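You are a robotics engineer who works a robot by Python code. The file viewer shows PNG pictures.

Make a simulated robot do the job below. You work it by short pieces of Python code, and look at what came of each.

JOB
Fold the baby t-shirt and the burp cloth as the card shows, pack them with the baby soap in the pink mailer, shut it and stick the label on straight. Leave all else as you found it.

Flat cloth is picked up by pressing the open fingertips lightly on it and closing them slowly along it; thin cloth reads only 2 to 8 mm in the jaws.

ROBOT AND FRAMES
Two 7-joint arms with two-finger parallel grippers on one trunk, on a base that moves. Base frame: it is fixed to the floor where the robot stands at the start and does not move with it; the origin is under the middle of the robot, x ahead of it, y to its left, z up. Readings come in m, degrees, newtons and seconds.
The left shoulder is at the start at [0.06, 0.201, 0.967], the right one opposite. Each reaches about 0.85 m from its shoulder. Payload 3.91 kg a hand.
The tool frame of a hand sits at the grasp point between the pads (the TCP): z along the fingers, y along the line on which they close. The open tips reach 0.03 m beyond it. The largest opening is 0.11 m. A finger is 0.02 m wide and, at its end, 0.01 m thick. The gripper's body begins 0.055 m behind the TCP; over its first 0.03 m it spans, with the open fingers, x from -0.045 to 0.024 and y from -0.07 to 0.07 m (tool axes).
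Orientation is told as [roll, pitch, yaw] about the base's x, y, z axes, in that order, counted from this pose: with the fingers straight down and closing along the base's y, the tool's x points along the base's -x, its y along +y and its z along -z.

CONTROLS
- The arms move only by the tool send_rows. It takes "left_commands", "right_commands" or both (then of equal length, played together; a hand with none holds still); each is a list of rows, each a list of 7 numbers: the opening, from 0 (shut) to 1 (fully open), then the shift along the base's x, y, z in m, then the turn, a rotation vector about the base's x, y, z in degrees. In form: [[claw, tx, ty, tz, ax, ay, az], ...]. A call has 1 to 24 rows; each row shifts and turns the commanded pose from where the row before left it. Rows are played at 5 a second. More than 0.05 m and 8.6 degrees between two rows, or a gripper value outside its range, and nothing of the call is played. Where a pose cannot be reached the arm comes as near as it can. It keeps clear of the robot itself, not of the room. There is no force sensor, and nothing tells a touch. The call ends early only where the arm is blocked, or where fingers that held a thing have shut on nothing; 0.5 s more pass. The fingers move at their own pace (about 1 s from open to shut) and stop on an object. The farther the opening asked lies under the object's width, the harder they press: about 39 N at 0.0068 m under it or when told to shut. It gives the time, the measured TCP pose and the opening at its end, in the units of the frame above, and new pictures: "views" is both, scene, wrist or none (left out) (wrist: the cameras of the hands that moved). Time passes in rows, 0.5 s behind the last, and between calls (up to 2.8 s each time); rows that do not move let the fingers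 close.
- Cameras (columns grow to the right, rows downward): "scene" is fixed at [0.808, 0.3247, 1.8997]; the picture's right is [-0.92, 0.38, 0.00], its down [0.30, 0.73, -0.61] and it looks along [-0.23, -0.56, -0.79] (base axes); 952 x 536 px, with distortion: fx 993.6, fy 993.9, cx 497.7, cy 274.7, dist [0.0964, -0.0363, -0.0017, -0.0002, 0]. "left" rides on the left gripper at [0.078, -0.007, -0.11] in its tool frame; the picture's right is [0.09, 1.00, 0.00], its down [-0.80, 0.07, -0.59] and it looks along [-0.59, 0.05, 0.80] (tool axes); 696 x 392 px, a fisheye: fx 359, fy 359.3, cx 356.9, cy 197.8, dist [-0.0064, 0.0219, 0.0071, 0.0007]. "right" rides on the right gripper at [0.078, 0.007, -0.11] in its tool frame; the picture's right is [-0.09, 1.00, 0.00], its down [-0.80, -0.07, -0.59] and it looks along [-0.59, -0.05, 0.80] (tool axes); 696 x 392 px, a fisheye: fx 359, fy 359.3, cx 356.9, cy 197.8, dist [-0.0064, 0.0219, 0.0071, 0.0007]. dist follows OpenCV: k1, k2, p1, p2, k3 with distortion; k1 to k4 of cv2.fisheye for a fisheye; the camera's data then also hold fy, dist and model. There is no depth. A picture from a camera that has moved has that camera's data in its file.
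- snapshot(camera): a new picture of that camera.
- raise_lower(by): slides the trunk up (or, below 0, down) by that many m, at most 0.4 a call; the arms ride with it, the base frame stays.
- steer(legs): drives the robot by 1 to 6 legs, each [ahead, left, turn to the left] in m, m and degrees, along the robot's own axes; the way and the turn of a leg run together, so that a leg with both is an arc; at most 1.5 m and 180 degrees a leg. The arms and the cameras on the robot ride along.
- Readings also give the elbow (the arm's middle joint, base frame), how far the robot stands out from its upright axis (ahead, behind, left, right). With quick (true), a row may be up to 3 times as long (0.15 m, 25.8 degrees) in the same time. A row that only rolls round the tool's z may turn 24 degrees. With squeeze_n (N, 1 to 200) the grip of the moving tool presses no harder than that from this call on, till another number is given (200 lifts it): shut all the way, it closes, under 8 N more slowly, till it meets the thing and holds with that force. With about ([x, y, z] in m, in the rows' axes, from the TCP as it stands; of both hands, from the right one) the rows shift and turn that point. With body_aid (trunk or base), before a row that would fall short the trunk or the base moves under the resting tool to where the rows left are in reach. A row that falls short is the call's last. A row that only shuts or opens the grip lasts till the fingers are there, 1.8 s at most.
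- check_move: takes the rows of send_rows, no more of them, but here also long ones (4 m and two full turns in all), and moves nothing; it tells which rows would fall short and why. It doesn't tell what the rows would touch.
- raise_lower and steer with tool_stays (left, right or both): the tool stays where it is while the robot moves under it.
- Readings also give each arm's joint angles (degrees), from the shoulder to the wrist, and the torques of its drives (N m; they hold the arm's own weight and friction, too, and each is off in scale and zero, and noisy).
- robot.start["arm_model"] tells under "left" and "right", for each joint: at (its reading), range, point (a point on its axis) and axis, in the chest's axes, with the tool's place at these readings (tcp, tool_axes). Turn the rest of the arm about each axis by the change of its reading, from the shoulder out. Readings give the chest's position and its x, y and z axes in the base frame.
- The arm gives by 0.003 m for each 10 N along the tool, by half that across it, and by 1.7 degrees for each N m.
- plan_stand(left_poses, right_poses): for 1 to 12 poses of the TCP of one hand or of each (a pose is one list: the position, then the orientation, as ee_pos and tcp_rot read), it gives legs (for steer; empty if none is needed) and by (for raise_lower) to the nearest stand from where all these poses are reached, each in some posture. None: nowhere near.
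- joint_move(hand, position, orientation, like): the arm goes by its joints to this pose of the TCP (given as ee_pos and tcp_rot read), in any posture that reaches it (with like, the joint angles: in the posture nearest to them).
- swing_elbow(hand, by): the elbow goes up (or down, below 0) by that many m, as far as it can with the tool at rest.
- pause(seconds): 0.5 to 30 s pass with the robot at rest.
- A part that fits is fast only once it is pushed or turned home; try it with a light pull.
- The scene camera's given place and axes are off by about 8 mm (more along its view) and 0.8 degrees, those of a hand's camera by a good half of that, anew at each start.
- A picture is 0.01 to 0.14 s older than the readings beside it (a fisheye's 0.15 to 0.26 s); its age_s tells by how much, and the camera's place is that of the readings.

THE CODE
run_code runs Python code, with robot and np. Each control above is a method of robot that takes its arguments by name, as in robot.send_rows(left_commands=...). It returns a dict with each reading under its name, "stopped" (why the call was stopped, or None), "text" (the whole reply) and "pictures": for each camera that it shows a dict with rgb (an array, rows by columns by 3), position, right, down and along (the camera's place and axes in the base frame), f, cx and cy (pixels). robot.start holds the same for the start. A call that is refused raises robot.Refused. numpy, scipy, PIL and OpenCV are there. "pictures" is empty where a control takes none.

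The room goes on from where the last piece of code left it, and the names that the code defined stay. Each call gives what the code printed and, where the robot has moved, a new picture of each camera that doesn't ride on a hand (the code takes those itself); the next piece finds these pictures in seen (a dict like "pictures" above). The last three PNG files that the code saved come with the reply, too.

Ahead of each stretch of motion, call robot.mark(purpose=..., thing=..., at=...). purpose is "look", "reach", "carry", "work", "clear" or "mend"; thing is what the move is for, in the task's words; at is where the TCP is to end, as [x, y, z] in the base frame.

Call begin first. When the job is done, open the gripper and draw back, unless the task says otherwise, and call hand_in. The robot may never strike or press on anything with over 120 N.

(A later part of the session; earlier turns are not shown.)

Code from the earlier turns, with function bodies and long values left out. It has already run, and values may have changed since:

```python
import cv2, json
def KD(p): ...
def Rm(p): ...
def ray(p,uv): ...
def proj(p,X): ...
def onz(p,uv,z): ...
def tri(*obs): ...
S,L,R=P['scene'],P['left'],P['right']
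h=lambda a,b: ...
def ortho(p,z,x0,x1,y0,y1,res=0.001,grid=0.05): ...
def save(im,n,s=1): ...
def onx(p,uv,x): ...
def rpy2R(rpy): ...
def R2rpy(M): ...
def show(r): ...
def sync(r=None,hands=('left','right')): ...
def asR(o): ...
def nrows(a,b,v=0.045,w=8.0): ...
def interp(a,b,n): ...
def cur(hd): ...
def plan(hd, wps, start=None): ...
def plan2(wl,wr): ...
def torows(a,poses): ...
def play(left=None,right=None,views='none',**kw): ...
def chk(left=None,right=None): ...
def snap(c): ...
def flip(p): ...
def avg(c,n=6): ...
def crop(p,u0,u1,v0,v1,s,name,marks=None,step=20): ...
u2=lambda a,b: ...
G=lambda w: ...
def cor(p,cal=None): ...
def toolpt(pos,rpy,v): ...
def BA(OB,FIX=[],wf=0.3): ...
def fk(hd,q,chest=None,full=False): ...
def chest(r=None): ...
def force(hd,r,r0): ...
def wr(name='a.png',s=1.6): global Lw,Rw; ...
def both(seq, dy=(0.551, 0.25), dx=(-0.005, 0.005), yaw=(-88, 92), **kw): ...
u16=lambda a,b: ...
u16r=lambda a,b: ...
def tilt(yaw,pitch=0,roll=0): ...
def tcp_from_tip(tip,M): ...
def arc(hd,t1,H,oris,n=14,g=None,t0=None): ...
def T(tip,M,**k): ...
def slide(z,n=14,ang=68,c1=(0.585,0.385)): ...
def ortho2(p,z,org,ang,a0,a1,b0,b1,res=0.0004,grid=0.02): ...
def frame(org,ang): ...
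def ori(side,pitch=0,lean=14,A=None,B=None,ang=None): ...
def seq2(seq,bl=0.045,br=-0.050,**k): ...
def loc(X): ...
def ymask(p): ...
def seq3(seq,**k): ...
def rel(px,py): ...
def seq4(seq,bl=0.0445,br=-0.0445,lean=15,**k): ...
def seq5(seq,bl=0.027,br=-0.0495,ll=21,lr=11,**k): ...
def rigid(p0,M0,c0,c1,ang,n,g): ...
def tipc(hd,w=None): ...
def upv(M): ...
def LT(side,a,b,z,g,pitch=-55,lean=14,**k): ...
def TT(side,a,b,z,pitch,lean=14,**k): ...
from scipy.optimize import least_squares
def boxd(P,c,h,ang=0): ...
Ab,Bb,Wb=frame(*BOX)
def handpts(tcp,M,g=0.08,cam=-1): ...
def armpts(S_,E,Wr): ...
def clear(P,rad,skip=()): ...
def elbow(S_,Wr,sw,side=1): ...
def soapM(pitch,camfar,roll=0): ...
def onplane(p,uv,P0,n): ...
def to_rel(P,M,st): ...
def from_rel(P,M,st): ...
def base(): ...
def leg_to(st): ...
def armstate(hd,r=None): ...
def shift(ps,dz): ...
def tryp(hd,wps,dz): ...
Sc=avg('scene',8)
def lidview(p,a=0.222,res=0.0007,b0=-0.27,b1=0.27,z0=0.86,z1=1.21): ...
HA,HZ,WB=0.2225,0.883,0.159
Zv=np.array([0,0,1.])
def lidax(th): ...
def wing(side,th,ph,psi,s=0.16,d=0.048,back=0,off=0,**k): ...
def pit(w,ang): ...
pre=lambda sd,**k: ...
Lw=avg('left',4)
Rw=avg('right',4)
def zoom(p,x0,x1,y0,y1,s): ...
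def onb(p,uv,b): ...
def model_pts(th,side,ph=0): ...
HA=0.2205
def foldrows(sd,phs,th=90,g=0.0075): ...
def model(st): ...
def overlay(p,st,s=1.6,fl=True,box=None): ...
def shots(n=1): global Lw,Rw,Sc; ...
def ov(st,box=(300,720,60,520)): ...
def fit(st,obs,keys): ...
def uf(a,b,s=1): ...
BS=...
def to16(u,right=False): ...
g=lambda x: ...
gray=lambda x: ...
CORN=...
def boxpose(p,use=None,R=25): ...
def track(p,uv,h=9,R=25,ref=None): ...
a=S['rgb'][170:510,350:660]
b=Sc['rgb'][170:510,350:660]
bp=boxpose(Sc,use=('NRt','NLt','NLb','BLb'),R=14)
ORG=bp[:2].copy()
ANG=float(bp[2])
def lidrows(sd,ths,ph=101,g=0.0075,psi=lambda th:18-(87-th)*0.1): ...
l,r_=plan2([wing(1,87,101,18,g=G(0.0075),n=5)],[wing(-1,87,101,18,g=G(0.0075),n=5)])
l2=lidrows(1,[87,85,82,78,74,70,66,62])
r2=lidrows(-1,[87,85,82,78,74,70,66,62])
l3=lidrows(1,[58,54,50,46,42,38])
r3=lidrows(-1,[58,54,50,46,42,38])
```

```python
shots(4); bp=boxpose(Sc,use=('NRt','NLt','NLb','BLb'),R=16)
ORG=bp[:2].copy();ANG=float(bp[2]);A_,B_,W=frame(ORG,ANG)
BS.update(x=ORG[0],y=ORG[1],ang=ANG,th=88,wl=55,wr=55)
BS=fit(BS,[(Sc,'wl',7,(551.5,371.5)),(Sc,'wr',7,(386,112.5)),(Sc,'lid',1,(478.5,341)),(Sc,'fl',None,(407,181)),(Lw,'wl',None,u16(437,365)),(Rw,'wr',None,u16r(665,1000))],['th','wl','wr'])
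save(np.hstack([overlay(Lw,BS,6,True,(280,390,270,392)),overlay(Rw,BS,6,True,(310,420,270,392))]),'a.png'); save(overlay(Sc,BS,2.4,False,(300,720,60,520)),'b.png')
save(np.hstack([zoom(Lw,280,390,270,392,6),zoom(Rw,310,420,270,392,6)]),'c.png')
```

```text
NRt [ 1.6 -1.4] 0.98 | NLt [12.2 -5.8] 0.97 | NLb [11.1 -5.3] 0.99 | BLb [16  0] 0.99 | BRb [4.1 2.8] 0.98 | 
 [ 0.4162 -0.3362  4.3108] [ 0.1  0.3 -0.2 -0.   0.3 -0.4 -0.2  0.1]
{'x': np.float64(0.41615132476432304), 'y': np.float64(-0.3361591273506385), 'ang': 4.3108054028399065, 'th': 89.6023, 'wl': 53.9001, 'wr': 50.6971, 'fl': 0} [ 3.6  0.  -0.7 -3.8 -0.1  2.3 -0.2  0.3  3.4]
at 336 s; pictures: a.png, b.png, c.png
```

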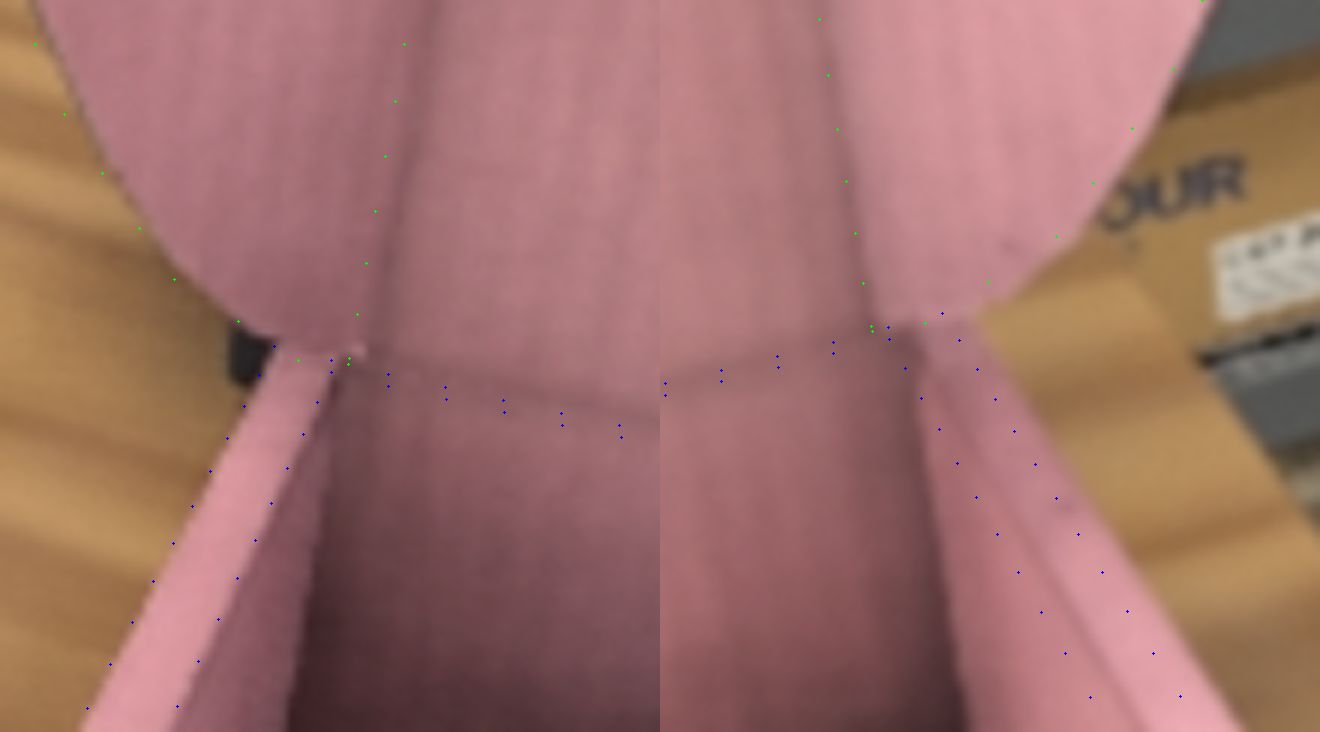

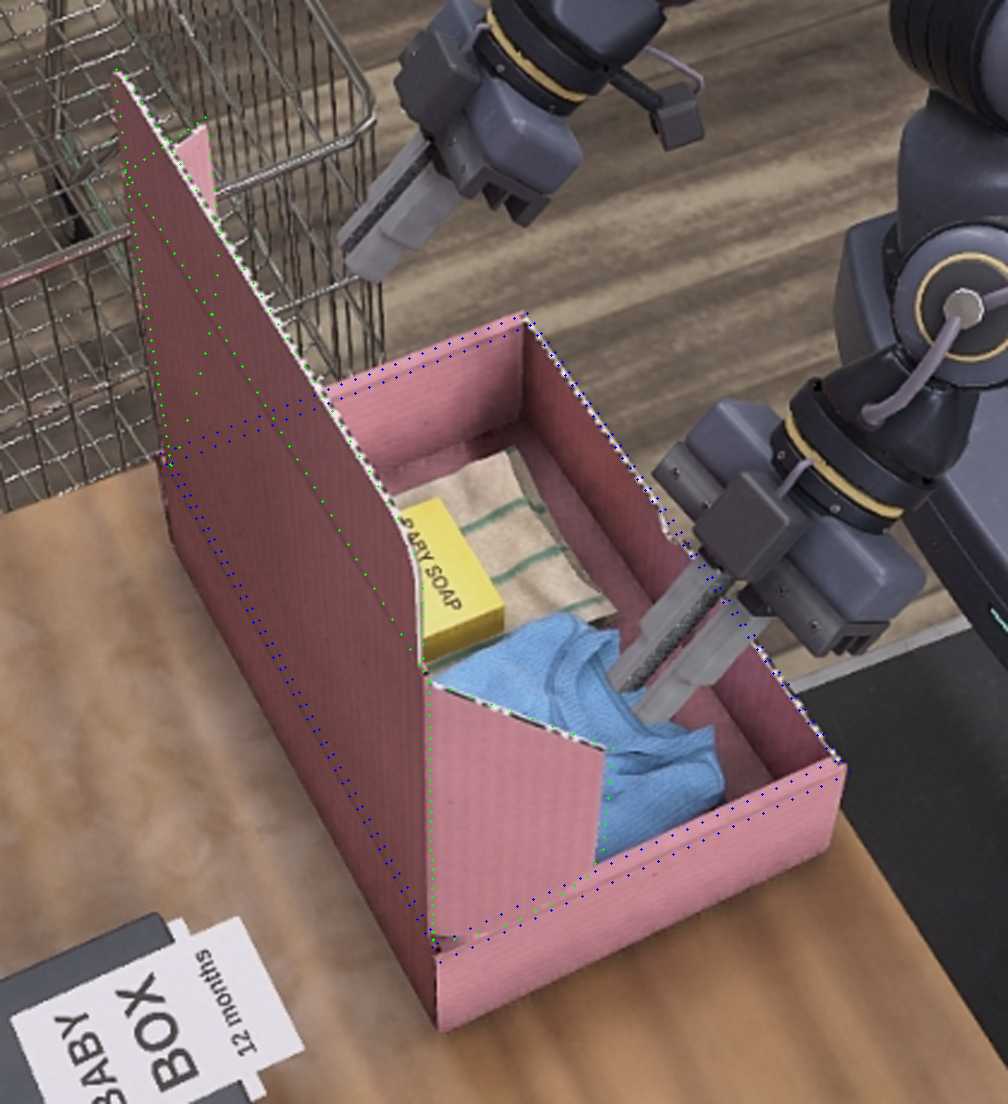

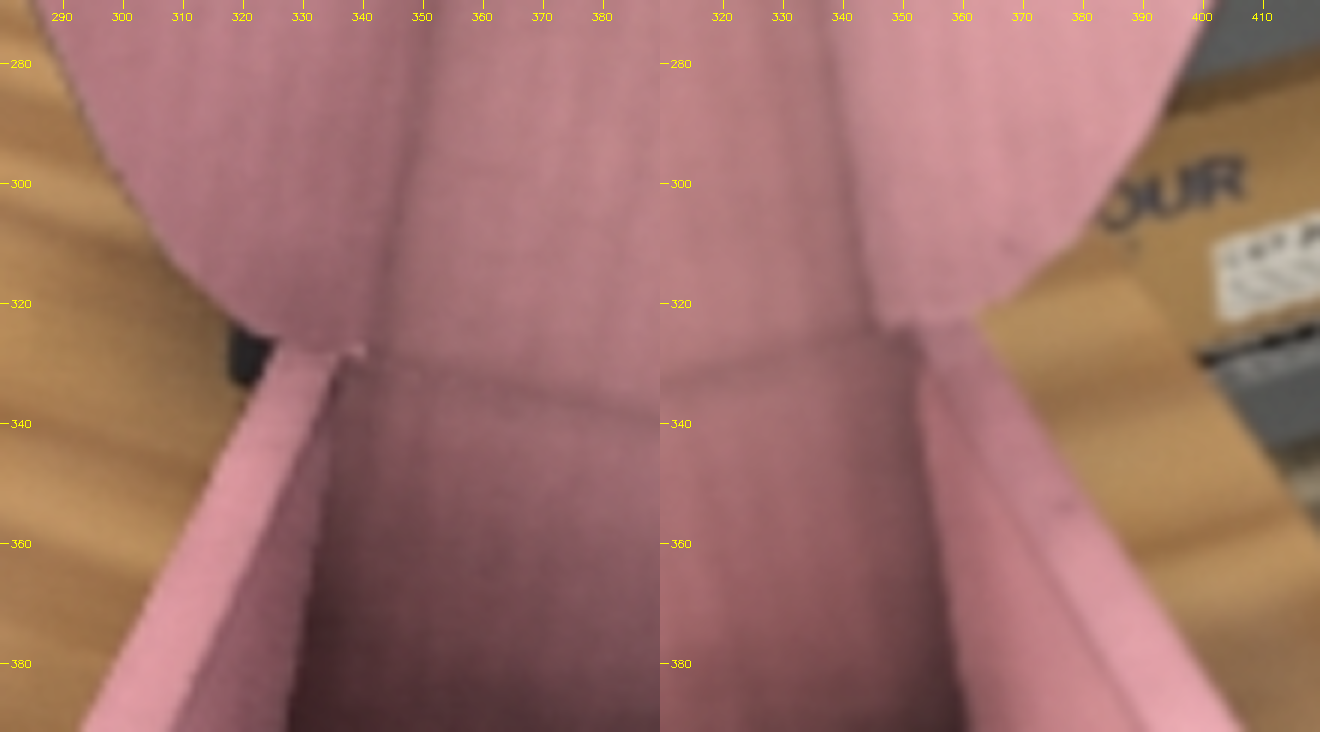

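```python
ORG=np.array([0.4162,-0.3377]);ANG=4.3;A_,B_,W=frame(ORG,ANG);WB=0.1585
BS.update(x=ORG[0],y=ORG[1],ang=ANG)
def corner(side,th,ph,gam=16,beta=40,d=0.052,s=0.178,g=0.056,out=0,fwd=0,**k):
    sh,nh=lidax(th); o=side*B_; p=np.radians(ph); ga=np.radians(gam); be=np.radians(beta)
    w=o*np.cos(p)+nh*np.sin(p); m=o*np.sin(p)-nh*np.cos(p)
    h=o*np.cos(ga)-nh*np.sin(ga); c=o*np.sin(ga)+nh*np.cos(ga)
    z=-(h*np.cos(be)+sh*np.sin(be)); xup=-h*np.sin(be)+sh*np.cos(be); M=np.c_[-xup,np.cross(z,-xup),z]
    F=W(HA,side*WB,HZ)+sh*s+w*d+m*0.0015
    return T(F-c*g/2-0.01*xup+o*out+nh*fwd,M,g=G(g),**k)
for dx in(0,-0.05):
  for beta in(35,45,55):
    res=[]
    for hd,sd in(('left',1),('right',-1)):
        w=[TT(sd,0.10,sd*0.24,1.04,-22,30),corner(sd,90,52,8,beta,out=0.035),corner(sd,91,52,16,beta),corner(sd,91,75,16,beta),corner(sd,90,97,16,beta),corner(sd,60,97,16,beta),corner(sd,32,97,16,beta)]
        w=[dict(x,p=x['p']+A_*dx) for x in w]
        ps=plan(hd,w[:1])[::3]+[(x['p'],x['o'],0.5) for x in w]
        res.append(robot.check_move(**{hd+'_commands':torows(cur(hd),ps)})['text'][:110])
    print(dx,beta,res)
```

```text
0 35 ['every row is in reach', 'right hand would fall short: row 7, 8, 9 (row 7: joint 6 at its end (1 is at the shoulder); short by 0.008 m a']
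0 45 ['every row is in reach', 'right hand would fall short: row 7, 8, 9 (row 7: joint 6 at its end (1 is at the shoulder); short by 0.007 m a']
0 55 ['every row is in reach', 'right hand would fall short: row 7, 8, 9 (row 7: joint 6 at its end (1 is at the shoulder); short by 0.005 m a']
-0.05 35 ['left hand would fall short: row 12 (row 12: joint 7 at its end (1 is at the shoulder); short by 0.03 m and 9.0', 'every row is in reach']
-0.05 45 ['every row is in reach', 'every row is in reach']
-0.05 55 ['every row is in reach', 'every row is in reach']
at 336 s; pictures: scene
```

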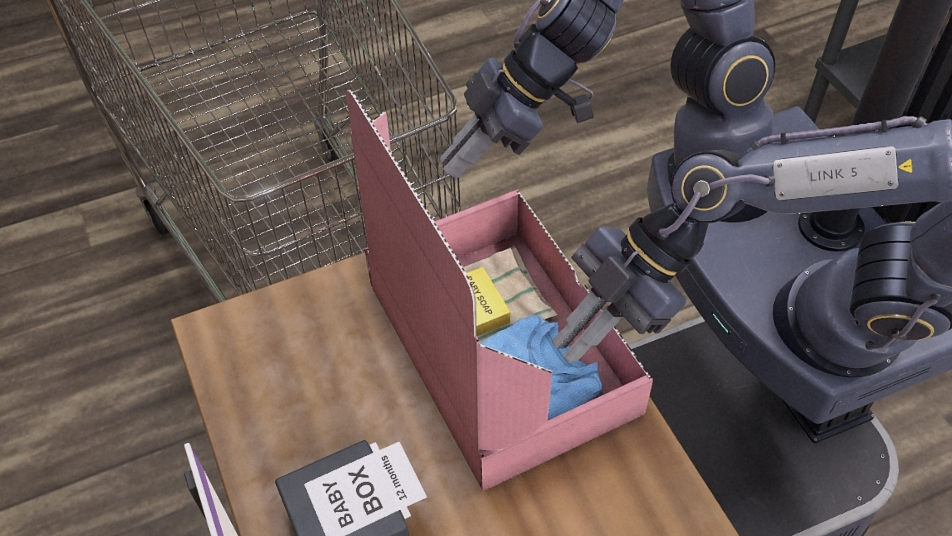

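```python
def panelpts(st,step=0.004):
    L=model(st); out={}
    def fill(P):
        c=P.mean(0); E=np.vstack([np.linspace(a,b,max(2,int(np.linalg.norm(b-a)/step))) for a,b in zip(P,np.roll(P,-1,0))])
        return np.vstack([c+(E-c)*t for t in np.linspace(0.05,1,30)])
    for k in('lid','wl','wr','fl'): out[k]=fill(L[k])
    out['rim']=np.vstack([np.linspace(a,b,80) for k in('rim','rimi') for a,b in zip(L[k][:-1],L[k][1:])])
    return out
def handbox(g):
    B={}
    for n,s_ in(('f+',1),('f-',-1)):
        B[n]=((0,s_*(g/2+0.005),0.02),(0.01,0.005,0.01)); B[n+'b']=((0,s_*(g/2+0.009),-0.0225),(0.01,0.009,0.0325))
    B['body']=((0,0,-0.085),(0.024,0.07,0.03)); B['brk']=((-0.035,0,-0.08),(0.01,0.02,0.025)); B['cam']=((0.085,0,-0.12),(0.022,0.022,0.022)); B['wrist']=((0,0,-0.18),(0.05,0.05,0.065))
    return B
def hclear(pose,PP):
    p,M,g=pose; out=[]
    for k,P in PP.items():
        Q=(P-p)@M
        for n,(c,h) in handbox(g*0.11).items(): out.append((round(float(boxd(Q,c,h).min()),4),k,n))
    return sorted(out)
GAM,BETA=9,45
PP=panelpts(BS)
paths={}
for hd,sd in(('left',1),('right',-1)):
    a=plan(hd,[TT(sd,0.095,sd*0.235,1.04,-24,30,g=G(0.056)),corner(sd,90,52,0,BETA,out=0.032,v=0.03)])
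    print(hd,len(a),[hclear(x,PP)[0] for x in a[::2]+a[-1:]])
    w=[corner(sd,91,52,3,BETA),corner(sd,91,75,6,BETA),corner(sd,90,97,GAM,BETA),corner(sd,75,97,13,BETA),corner(sd,60,97,16,BETA),corner(sd,32,97,16,BETA)]
    print(robot.check_move(**{hd+'_commands':torows(cur(hd),a[::2]+a[-1:]+[(x['p'],x['o'],0.5) for x in w])})['text'][:150])
    for x,(th,ph) in zip(w,((91,52),(91,75),(90,97),(75,97),(60,97),(32,97))):
        print('   ',th,ph,hclear((x['p'],x['o'],x['g']),panelpts(dict(BS,th=th,wl=ph,wr=ph)))[:5])
    paths[hd]=a
```

```text
left 18 [(0.0496, 'wl', 'f+'), (0.0403, 'wl', 'f+'), (0.0338, 'wl', 'f+'), (0.0309, 'wl', 'f+'), (0.0314, 'wl', 'f+'), (0.0342, 'wl', 'f+'), (0.039, 'wl', 'f+'), (0.0239, 'wl', 'f+'), (0.0213, 'wl', 'f-'), (0.0241, 'wl', 'f-')]
every row is in reach
    91 52 [(-0.0017, 'wl', 'f-'), (0.0041, 'wl', 'f-b'), (0.0336, 'wl', 'f+'), (0.0342, 'lid', 'f+'), (0.0452, 'wl', 'f+b')]
    91 75 [(0.0008, 'wl', 'f-'), (0.0108, 'wl', 'f+'), (0.0109, 'lid', 'f+'), (0.0128, 'wl', 'f-b'), (0.0243, 'lid', 'f+b')]
    90 97 [(0.0024, 'wl', 'f-'), (0.004, 'lid', 'f+'), (0.0056, 'wl', 'f+'), (0.0059, 'lid', 'f+b'), (0.006, 'wl', 'f+b')]
    75 97 [(0.0024, 'wl', 'f-'), (0.0031, 'lid', 'f+'), (0.0061, 'lid', 'f+b'), (0.0066, 'wl', 'f+'), (0.0066, 'wl', 'f+b')]
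    60 97 [(0.0022, 'lid', 'f+'), (0.0025, 'wl', 'f-'), (0.0061, 'lid', 'f+b'), (0.0075, 'wl', 'f+'), (0.0075, 'wl', 'f+b')]
    32 97 [(0.0022, 'lid', 'f+'), (0.0025, 'wl', 'f-'), (0.0061, 'lid', 'f+b'), (0.0075, 'wl', 'f+'), (0.0075, 'wl', 'f+b')]
right 18 [(0.0589, 'wr', 'f-'), (0.0483, 'wr', 'f-'), (0.0401, 'wr', 'f-'), (0.0352, 'wr', 'f-'), (0.0337, 'wr', 'f-'), (0.0352, 'wr', 'f-'), (0.0393, 'wr', 'f-'), (0.02, 'wr', 'f-'), (0.0184, 'wr', 'f+'), (0.02, 'wr', 'f+')]
every row is in reach
    91 52 [(-0.0017, 'wr', 'f+'), (0.0041, 'wr', 'f+b'), (0.0336, 'wr', 'f-'), (0.0342, 'lid', 'f-'), (0.0452, 'wr', 'f-b')]
    91 75 [(0.0008, 'wr', 'f+'), (0.0108, 'wr', 'f-'), (0.0109, 'lid', 'f-'), (0.0128, 'wr', 'f+b'), (0.0243, 'lid', 'f-b')]
    90 97 [(0.0024, 'wr', 'f+'), (0.004, 'lid', 'f-'), (0.0056, 'wr', 'f-'), (0.0059, 'lid', 'f-b'), (0.006, 'wr', 'f-b')]
    75 97 [(0.0024, 'wr', 'f+'), (0.0031, 'lid', 'f-'), (0.0061, 'lid', 'f-b'), (0.0066, 'wr', 'f-'), (0.0066, 'wr', 'f-b')]
    60 97 [(0.0022, 'lid', 'f-'), (0.0025, 'wr', 'f+'), (0.0061, 'lid', 'f-b'), (0.0075, 'wr', 'f-'), (0.0075, 'wr', 'f-b')]
    32 97 [(0.0022, 'lid', 'f-'), (0.0025, 'wr', 'f+'), (0.0061, 'lid', 'f-b'), (0.0075, 'wr', 'f-'), (0.0075, 'wr', 'f-b')]
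at 336 s; pictures: scene
```

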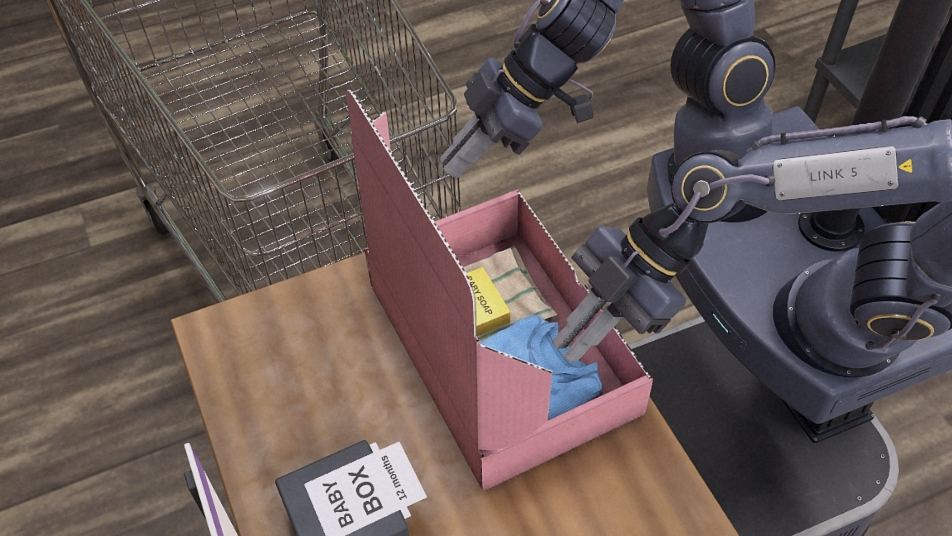

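```python
def crow(sd,th,ph,gam,**k):
    w=corner(sd,th,ph,gam,BETA,**k); return (w['p'],w['o'],w['g'])
l=list(paths['left']); r_=list(paths['right'])
for ps,sd in((l,1),(r_,-1)):
    ps+=[crow(sd,90.5,52,1.5,out=0.015),crow(sd,91,52,3,out=0.002)]+[crow(sd,91-(ph-52)/46,ph,3+(ph-52)*6/46) for ph in(58,66,74,82,89,94,98)]
robot.mark(purpose='mend',thing='mailer wings',at=list(l[-1][0]))
if chk(l,r_):
    r=play(l,r_); shots(2); BS.update(wl=97,wr=97,th=90); ov(BS); boxpose(Sc,R=20)
```

```text
every row is in reach
left pos [0.6044, -0.1436, 1.0753] rot [-0.2, -44.6, -94.9] open 0.0564 | err mm [1.1 3.2 0.2] | q [-15.8, 42.4, -45.7, 50.1, 51.9, 107.1, -107.9] tq [-9.52, -11.8, 2.67, -5.56, 1.78, 0.23, 0.12] elb [0.32, -0.104, 1.222]
right pos [0.6314, -0.502, 1.0754] rot [0.2, -44.6, 103.6] open 0.0559 | err mm [ 1.7 -3.6  0.3] | q [4.7, 47.4, 9.9, 33.7, 17.4, 107.3, -94.7] tq [-9.19, -9.63, 4.02, -6.19, 1.53, -0.06, 0.34] elb [0.354, -0.632, 1.174]
t 342.8 stopped None
NRt [13.8 -5.7] 0.98 | NLt [-17.6   6.9] 0.79 | NLb [ 0.7 15.6] 0.92 | BLb [15.6 -9.2] 0.62 | BRb [ 13.1 -18. ] 0.96 | 
 [ 0.4189 -0.327  -3.7399] [ 4.8  5.  -4.9 -7.4  0.6  5.1]
at 343 s; pictures: scene, a.png, b.png
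```

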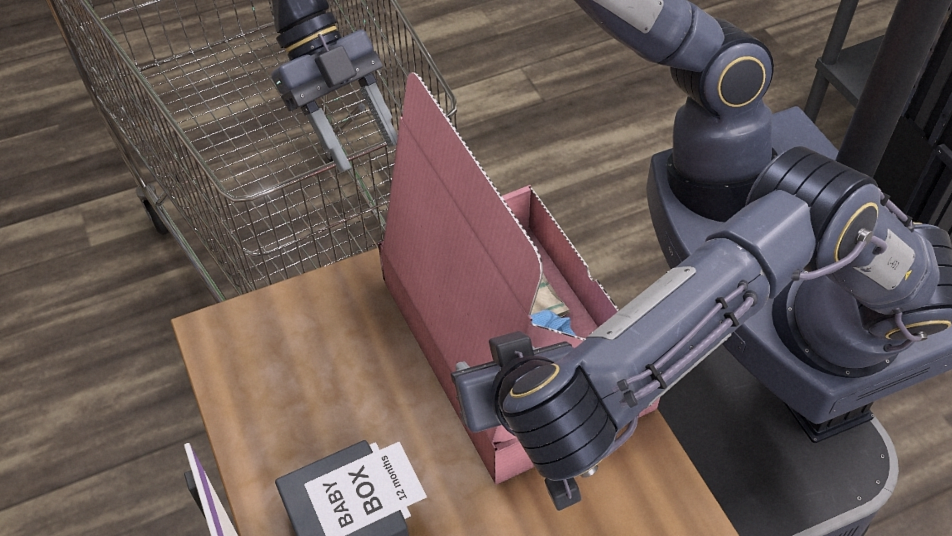

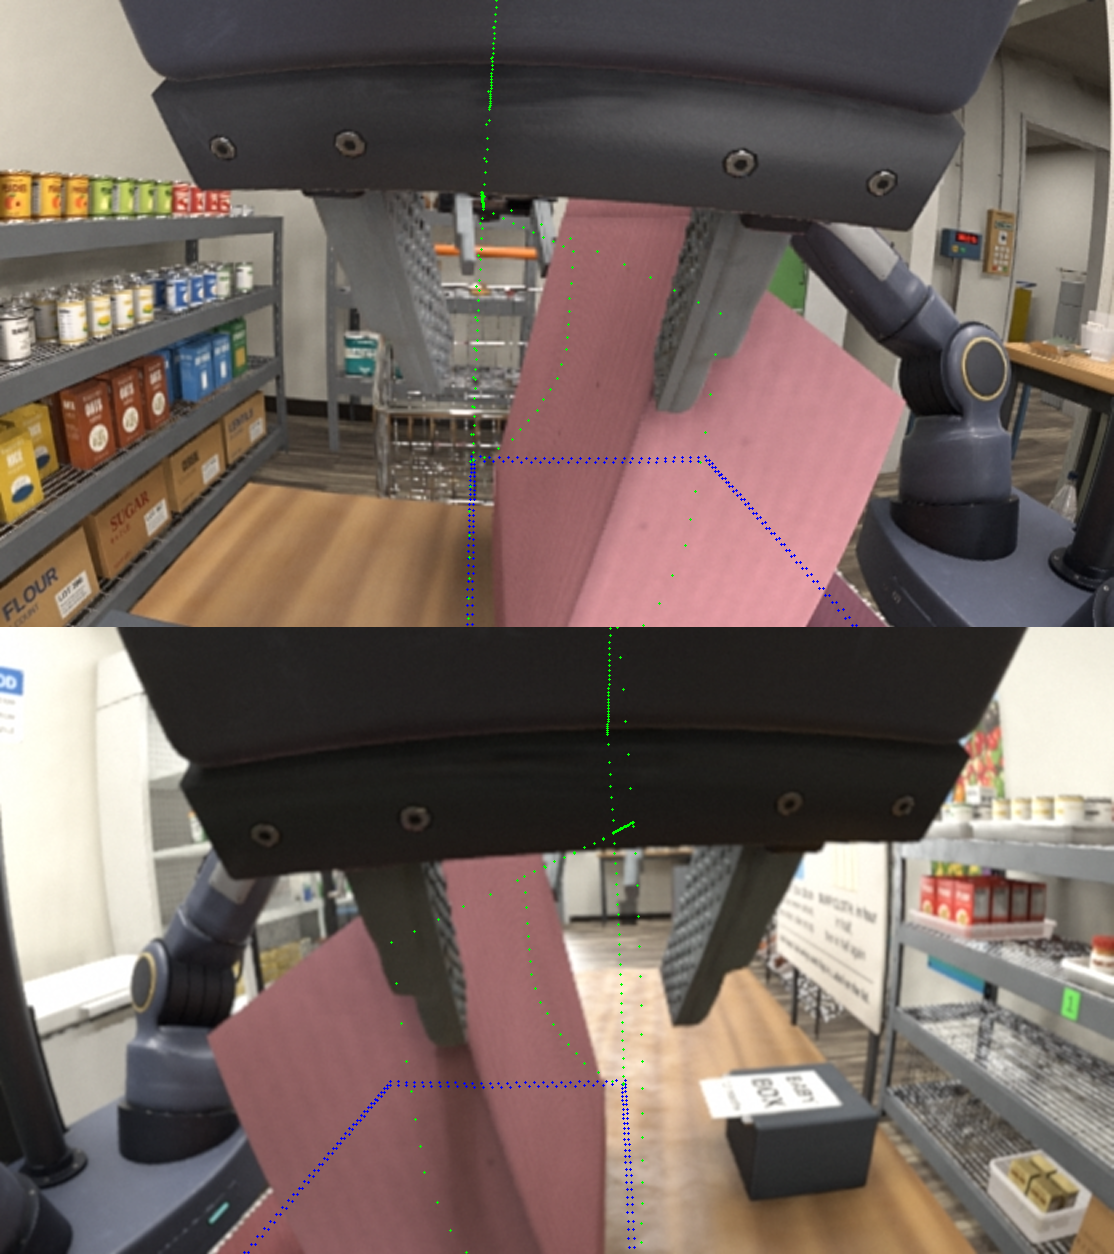

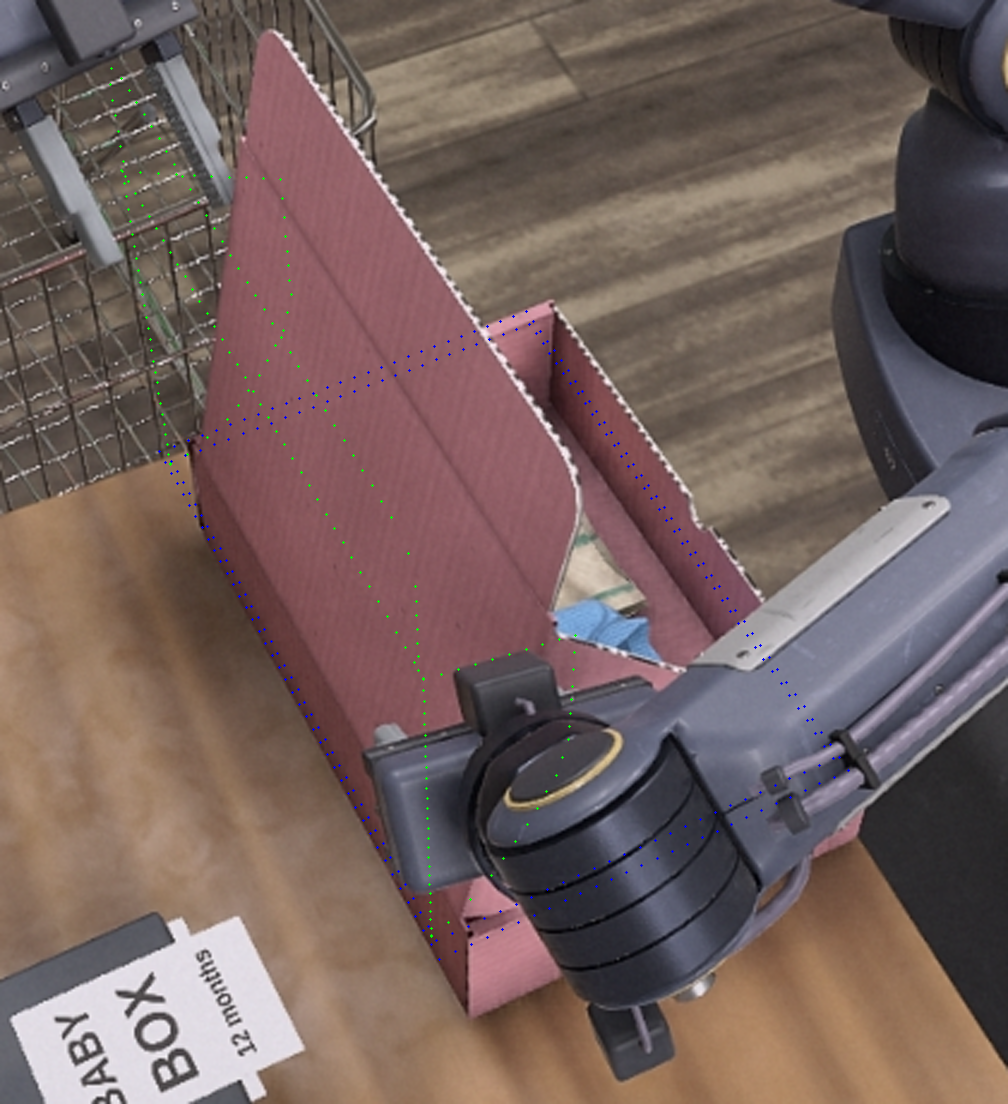

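```python
def outw(hd,sd,do,da=0,dz=0,**k):
    p,M,g=cur(hd); return dict(p=p+sd*B_*do+A_*da+Zv*dz,**k)
wl=[outw('left',1,0.03,-0.012,v=0.008),outw('left',1,0.08,-0.035,0.0,v=0.02)]; wr_=[outw('right',-1,0.03,-0.012,v=0.008),outw('right',-1,0.08,-0.035,0.0,v=0.02)]
l,r_=plan2(wl,wr_)
robot.mark(purpose='mend',thing='mailer wings',at=list(l[-1][0]))
if chk(l,r_):
    r=play(l,r_); shots(3); bp=boxpose(Sc,R=35); BS.update(x=bp[0],y=bp[1],ang=bp[2],wl=55,wr=55,th=88); ov(BS)
```

```text
every row is in reach
left pos [0.563, -0.0699, 1.0751] rot [-0.1, -45.0, -94.5] open 0.0564 | err mm [ 0.6 -0.2 -0. ] | q [-10.3, 36.2, -46.2, 55.7, 47.0, 110.4, -116.1] tq [-5.38, -13.41, 0.23, -5.7, 0.52, 0.37, 0.0] elb [0.296, -0.072, 1.235]
right pos [0.6021, -0.5806, 1.0756] rot [0.1, -44.9, 103.2] open 0.0559 | err mm [1.3 0.2 0.5] | q [13.4, 42.0, 10.0, 38.2, 17.4, 111.0, -101.5] tq [-4.82, -10.68, 2.13, -7.7, 0.62, 0.31, 0.18] elb [0.327, -0.67, 1.184]
t 345.6 stopped None
NRt [16.3 -7.3] 0.99 | NLt [ 28.6 -13.8] 0.94 | NLb [ 28.6 -22.2] 0.84 | BLb [33.1 -8.1] 0.98 | BRb [ 16.9 -12.6] 0.97 | 
 [ 0.3912 -0.3431  4.3205] [ 0.1 -2.5 -0.7 -3.6 -2.1  5.3 -0.1 -4.3  3.1  6.8]
at 346 s; pictures: scene, a.png, b.png
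```

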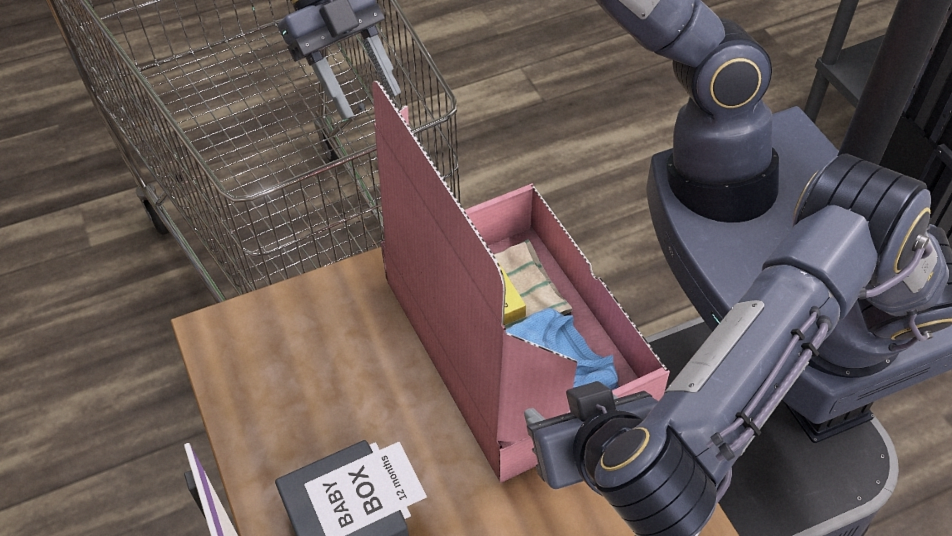

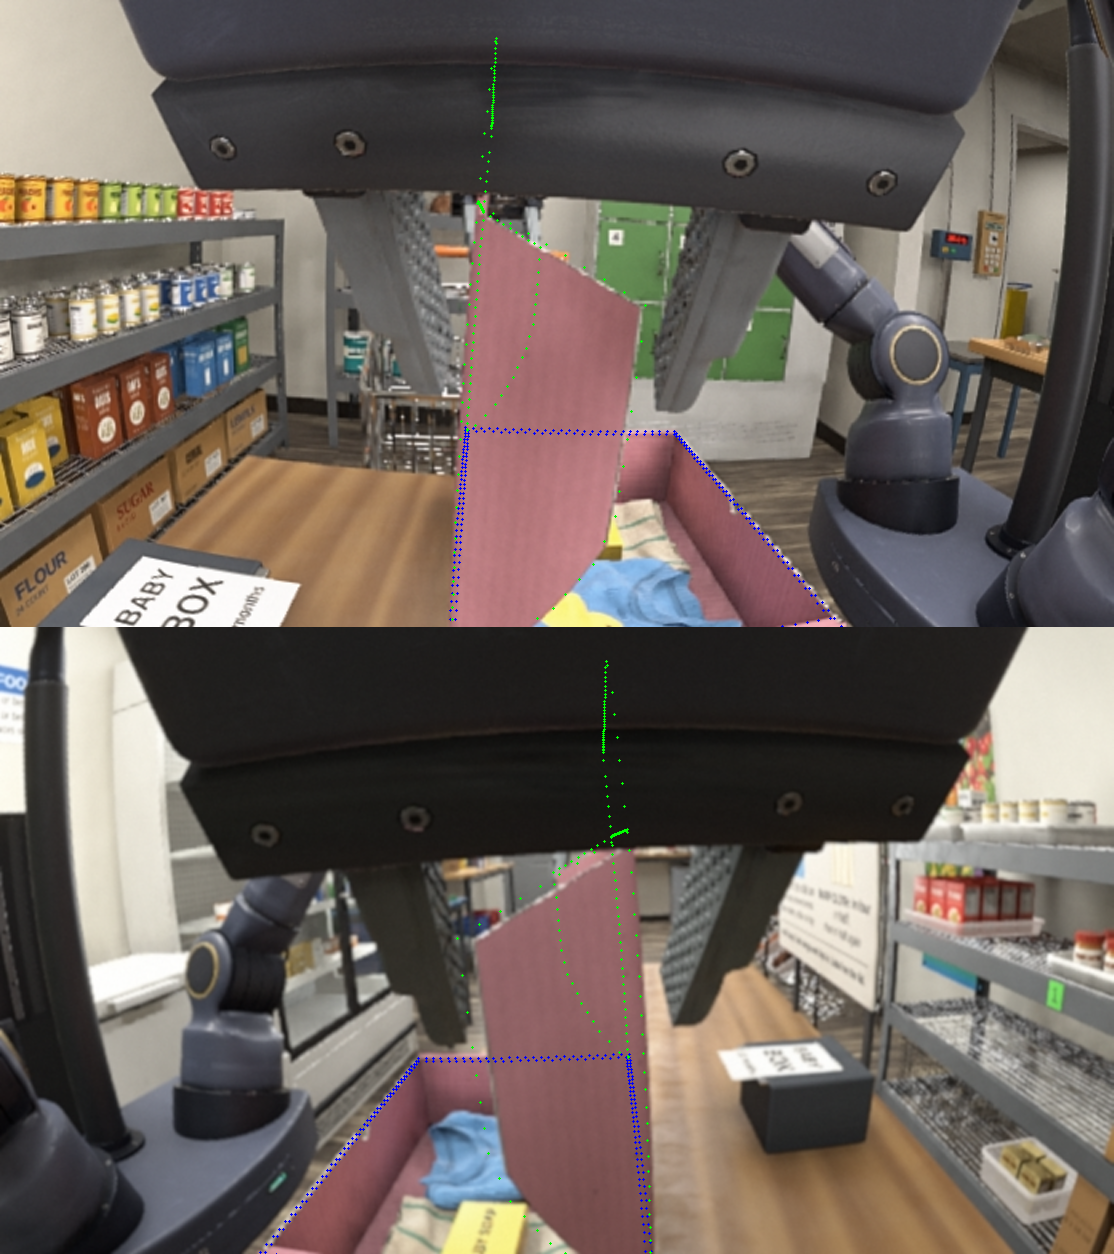

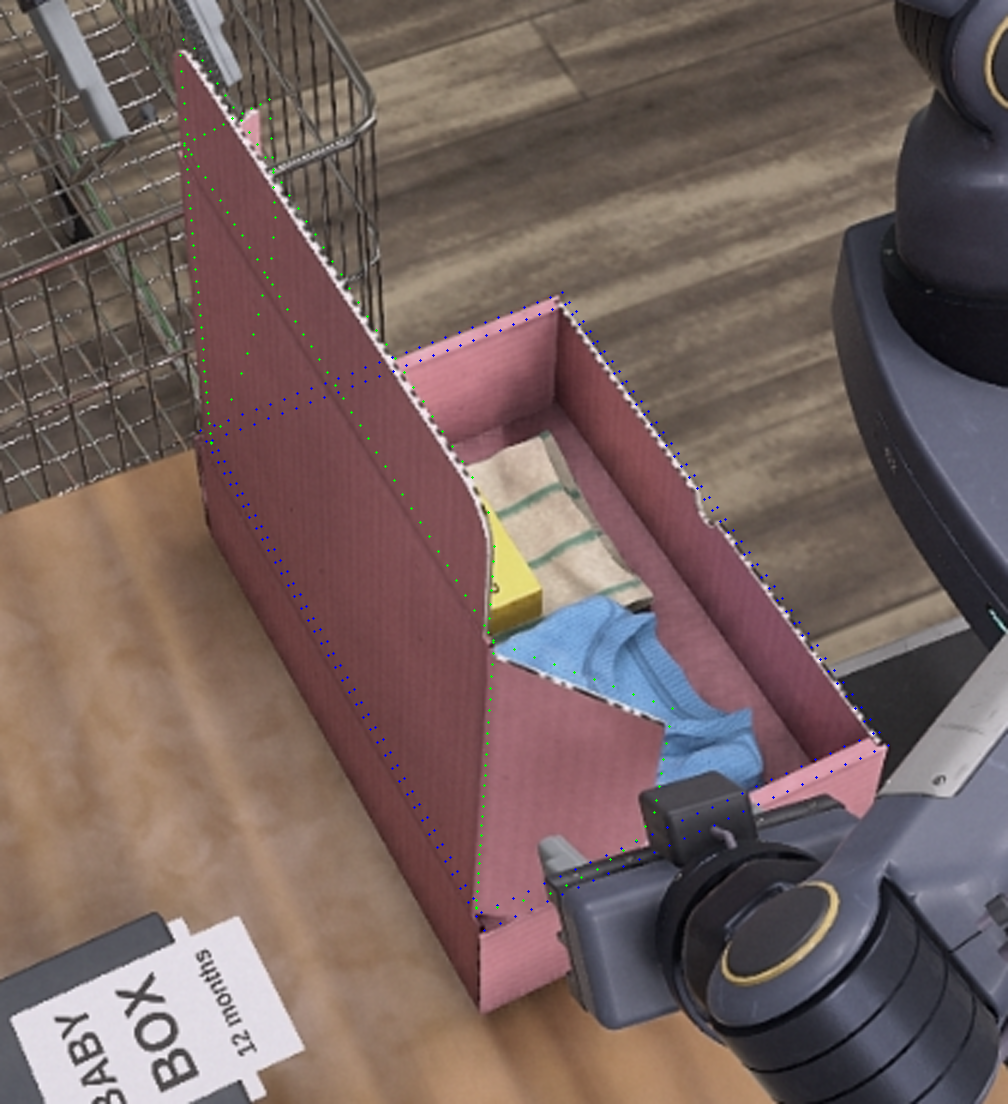

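```python
bp=boxpose(Sc,use=('NRt','NLt','BLb'),R=40); BS.update(x=bp[0],y=bp[1]-0.001,ang=bp[2])
BS=fit(BS,[(Lw,'wl',7,u16(640,307)),(Rw,'wr',7,u16r(475,939)),(Lw,'lid',1,u16(483,210)),(Rw,'lid',None,u16r(636,900)),(Sc,'lid',1,(505,330)),(Sc,'wl',7,(577,361))],['th','wl','wr'])
ov(BS)
```

```text
NRt [16.3 -7.3] 0.99 | NLt [ 28.6 -13.8] 0.94 | NLb [ 28.6 -22.2] 0.84 | BLb [33.1 -8.1] 0.98 | BRb [ 16.9 -12.5] 0.97 | 
 [ 0.3932 -0.3384  4.3767] [ 0.   0.3 -0.2  0.   0.1 -0.2]
{'x': np.float64(0.39315849875358677), 'y': np.float64(-0.33939842098125533), 'ang': np.float64(4.376720057108726), 'th': 87.6849, 'wl': 51.8723, 'wr': 48.3786, 'fl': 0} [-0.6 -0.7 -0.   0.1  4.9  5.9  0.1  1.3 -0.2  3.3  0.7]
at 346 s; pictures: a.png, b.png
```

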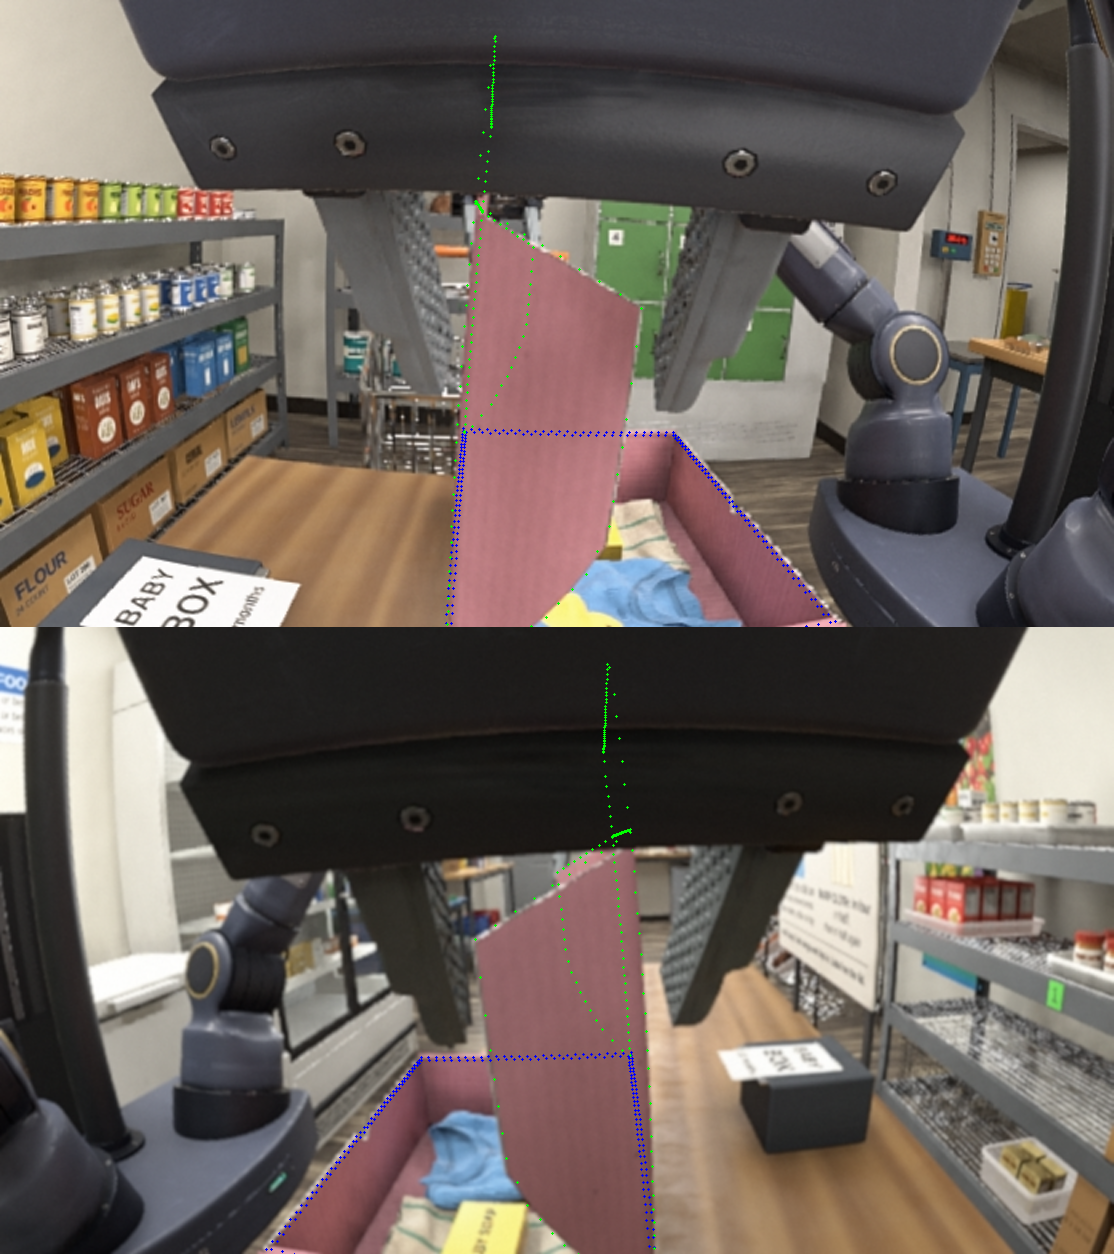

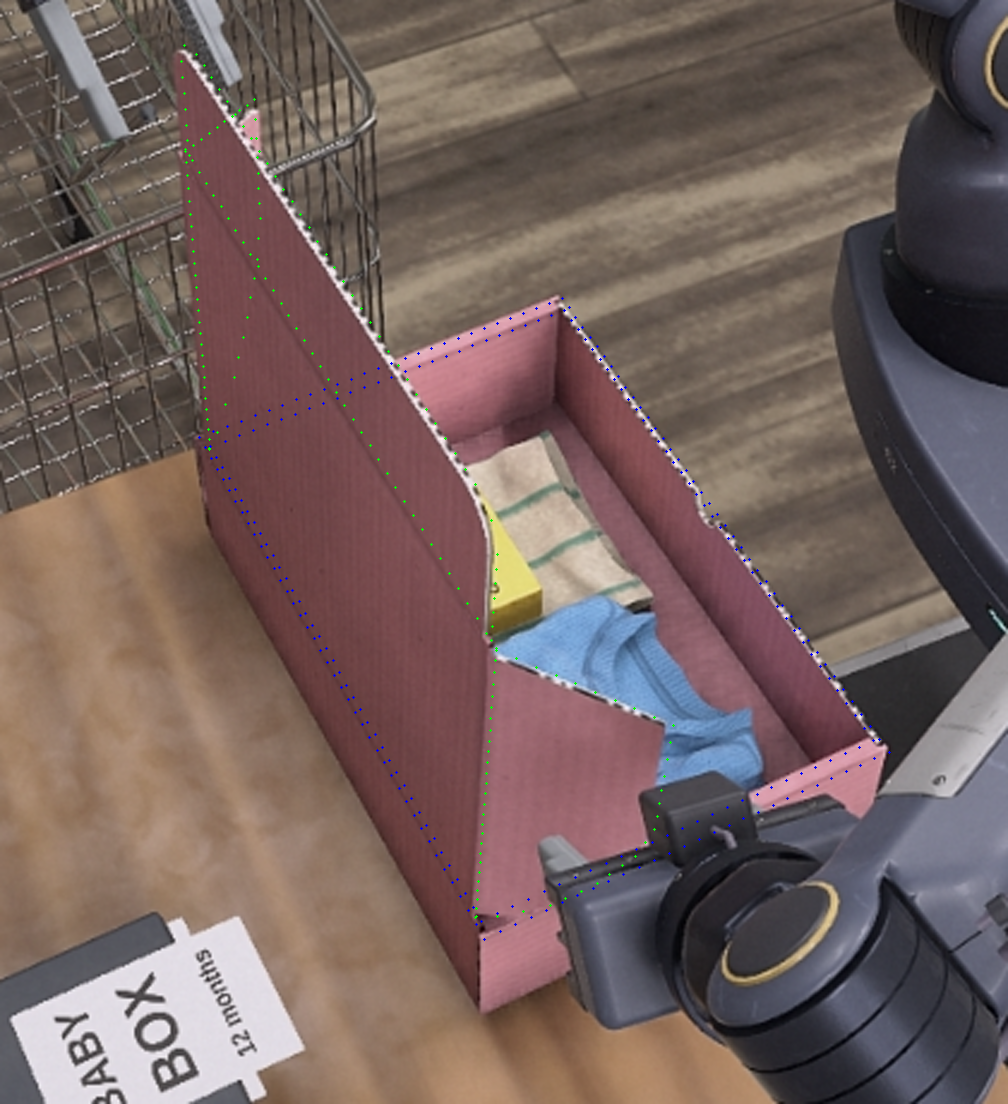

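```python
def setframe(x,y,ang):
    global ORG,ANG,A_,B_,W
    ORG=np.array([x,y],float);ANG=float(ang);A_,B_,W=frame(ORG,ANG)
F0=np.array([BS['x'],BS['y'],BS['ang']],float); F1=np.array([0.427,-0.337,2.5]); setframe(*F0)
PSI,SS,DD=7,0.162,0.055
def wrow(sd,th,ph,g,fr=None,**k):
    if fr is not None: setframe(*fr)
    w=wing(sd,th,ph,PSI,s=SS,d=DD,**k); setframe(*F0); return (w['p'],w['o'],G(g))
PP=panelpts(BS); TH0=BS['th']; app={}; fold={}; low={}
for hd,sd,ph0 in(('left',1,BS['wl']),('right',-1,BS['wr'])):
    a=plan(hd,[dict(pit(wing(sd,TH0,ph0*0.6,22,s=0.222,d=0.088),-2),g=G(0.04)),wing(sd,TH0,ph0,PSI,s=SS,d=DD,back=0.052,g=G(0.03)),wing(sd,TH0,ph0,PSI,s=SS,d=DD,g=G(0.016),v=0.018)])
    print(hd,len(a),[hclear(x,PP)[0] for x in a])
    app[hd]=a
    fold[hd]=[wrow(sd,TH0,ph0+(98-ph0)*t,0.001) for t in np.linspace(0,1,10)[1:]]
    low[hd]=[wrow(sd,TH0+(33-TH0)*t,98,0.001,fr=F0+(F1-F0)*t) for t in np.linspace(0,1,15)[1:]]
    print(hclear(fold[hd][-1],panelpts(dict(BS,wl=98,wr=98)))[:6])
    ps=a[::2]+a[-1:]+fold[hd][2::3]+low[hd][1::2]
    print(len(ps),robot.check_move(**{hd+'_commands':torows(cur(hd),ps)})['text'][:250])
```

```text
left 13 [(0.023, 'wl', 'f-'), (0.0198, 'wl', 'f-'), (0.0206, 'wl', 'f-'), (0.0247, 'wl', 'f-'), (0.0302, 'wl', 'f-'), (0.0366, 'wl', 'f-'), (0.0307, 'wl', 'f-'), (0.0254, 'wl', 'f-'), (0.0221, 'wl', 'f-'), (0.0214, 'wl', 'f+'), (0.0127, 'wl', 'f+'), (0.0103, 'wl', 'f+'), (0.008, 'wl', 'f+')]
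[(0.0005, 'wl', 'f+'), (0.0005, 'wl', 'f+b'), (0.0005, 'wl', 'f-'), (0.0005, 'wl', 'f-b'), (0.0179, 'fl', 'brk'), (0.0218, 'fl', 'wrist')]
18 every row is in reach
right 13 [(0.0203, 'wr', 'f+'), (0.0178, 'wr', 'f+'), (0.0195, 'wr', 'f+'), (0.0241, 'wr', 'f+'), (0.0299, 'wr', 'f+'), (0.0364, 'wr', 'f+'), (0.0306, 'wr', 'f+'), (0.0256, 'wr', 'f+'), (0.0223, 'wr', 'f+'), (0.0214, 'wr', 'f+'), (0.0127, 'wr', 'f+'), (0.0103, 'wr', 'f+'), (0.008, 'wr', 'f+')]
[(0.0005, 'wr', 'f+'), (0.0005, 'wr', 'f+b'), (0.0005, 'wr', 'f-'), (0.0005, 'wr', 'f-b'), (0.0179, 'fl', 'brk'), (0.0218, 'fl', 'wrist')]
18 every row is in reach
at 346 s; pictures: scene
```

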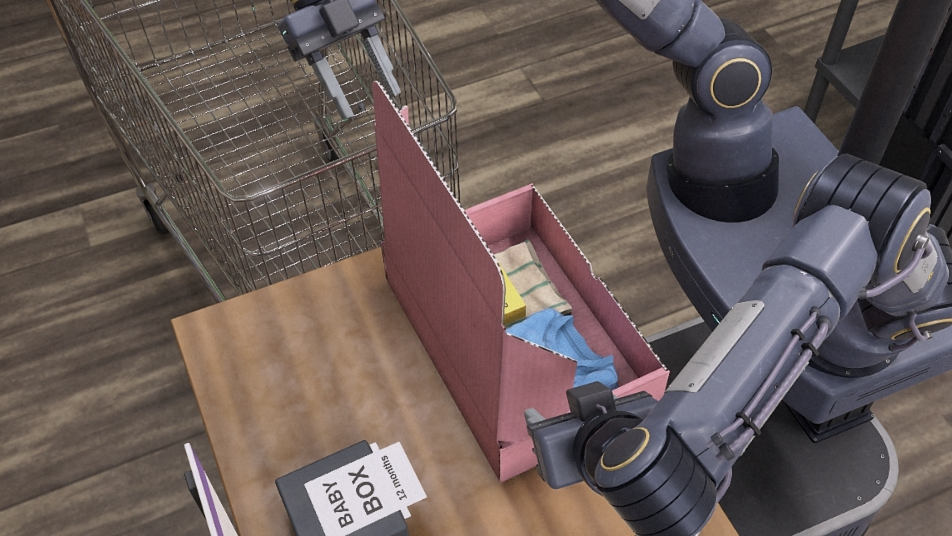

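```python
robot.mark(purpose='reach',thing='mailer wings',at=list(app['left'][-1][0]))
if chk(app['left'],app['right']):
    r=play(app['left'],app['right']); shots(2); ov(BS); rA=r
```

```text
every row is in reach
left pos [0.5447, -0.1333, 1.0733] rot [1.4, -8.5, -33.6] open 0.0165 | err mm [ 0.2 -0.8  0.5] | q [-55.0, 33.2, -69.8, 74.7, 16.3, 81.5, -44.7] tq [-4.21, -7.31, -1.21, -6.21, -0.06, -0.13, -0.07] elb [0.208, -0.179, 1.285]
right pos [0.5773, -0.5238, 1.0736] rot [-1.5, -8.5, 46.2] open 0.0159 | err mm [ 0.6 -0.4  0.8] | q [-15.0, 25.1, -4.1, 67.0, -14.4, 83.9, -34.3] tq [-3.68, -7.25, 1.91, -8.52, 0.15, -0.05, 0.13] elb [0.245, -0.606, 1.267]
t 348.7 stopped None
at 349 s; pictures: scene, a.png, b.png
```

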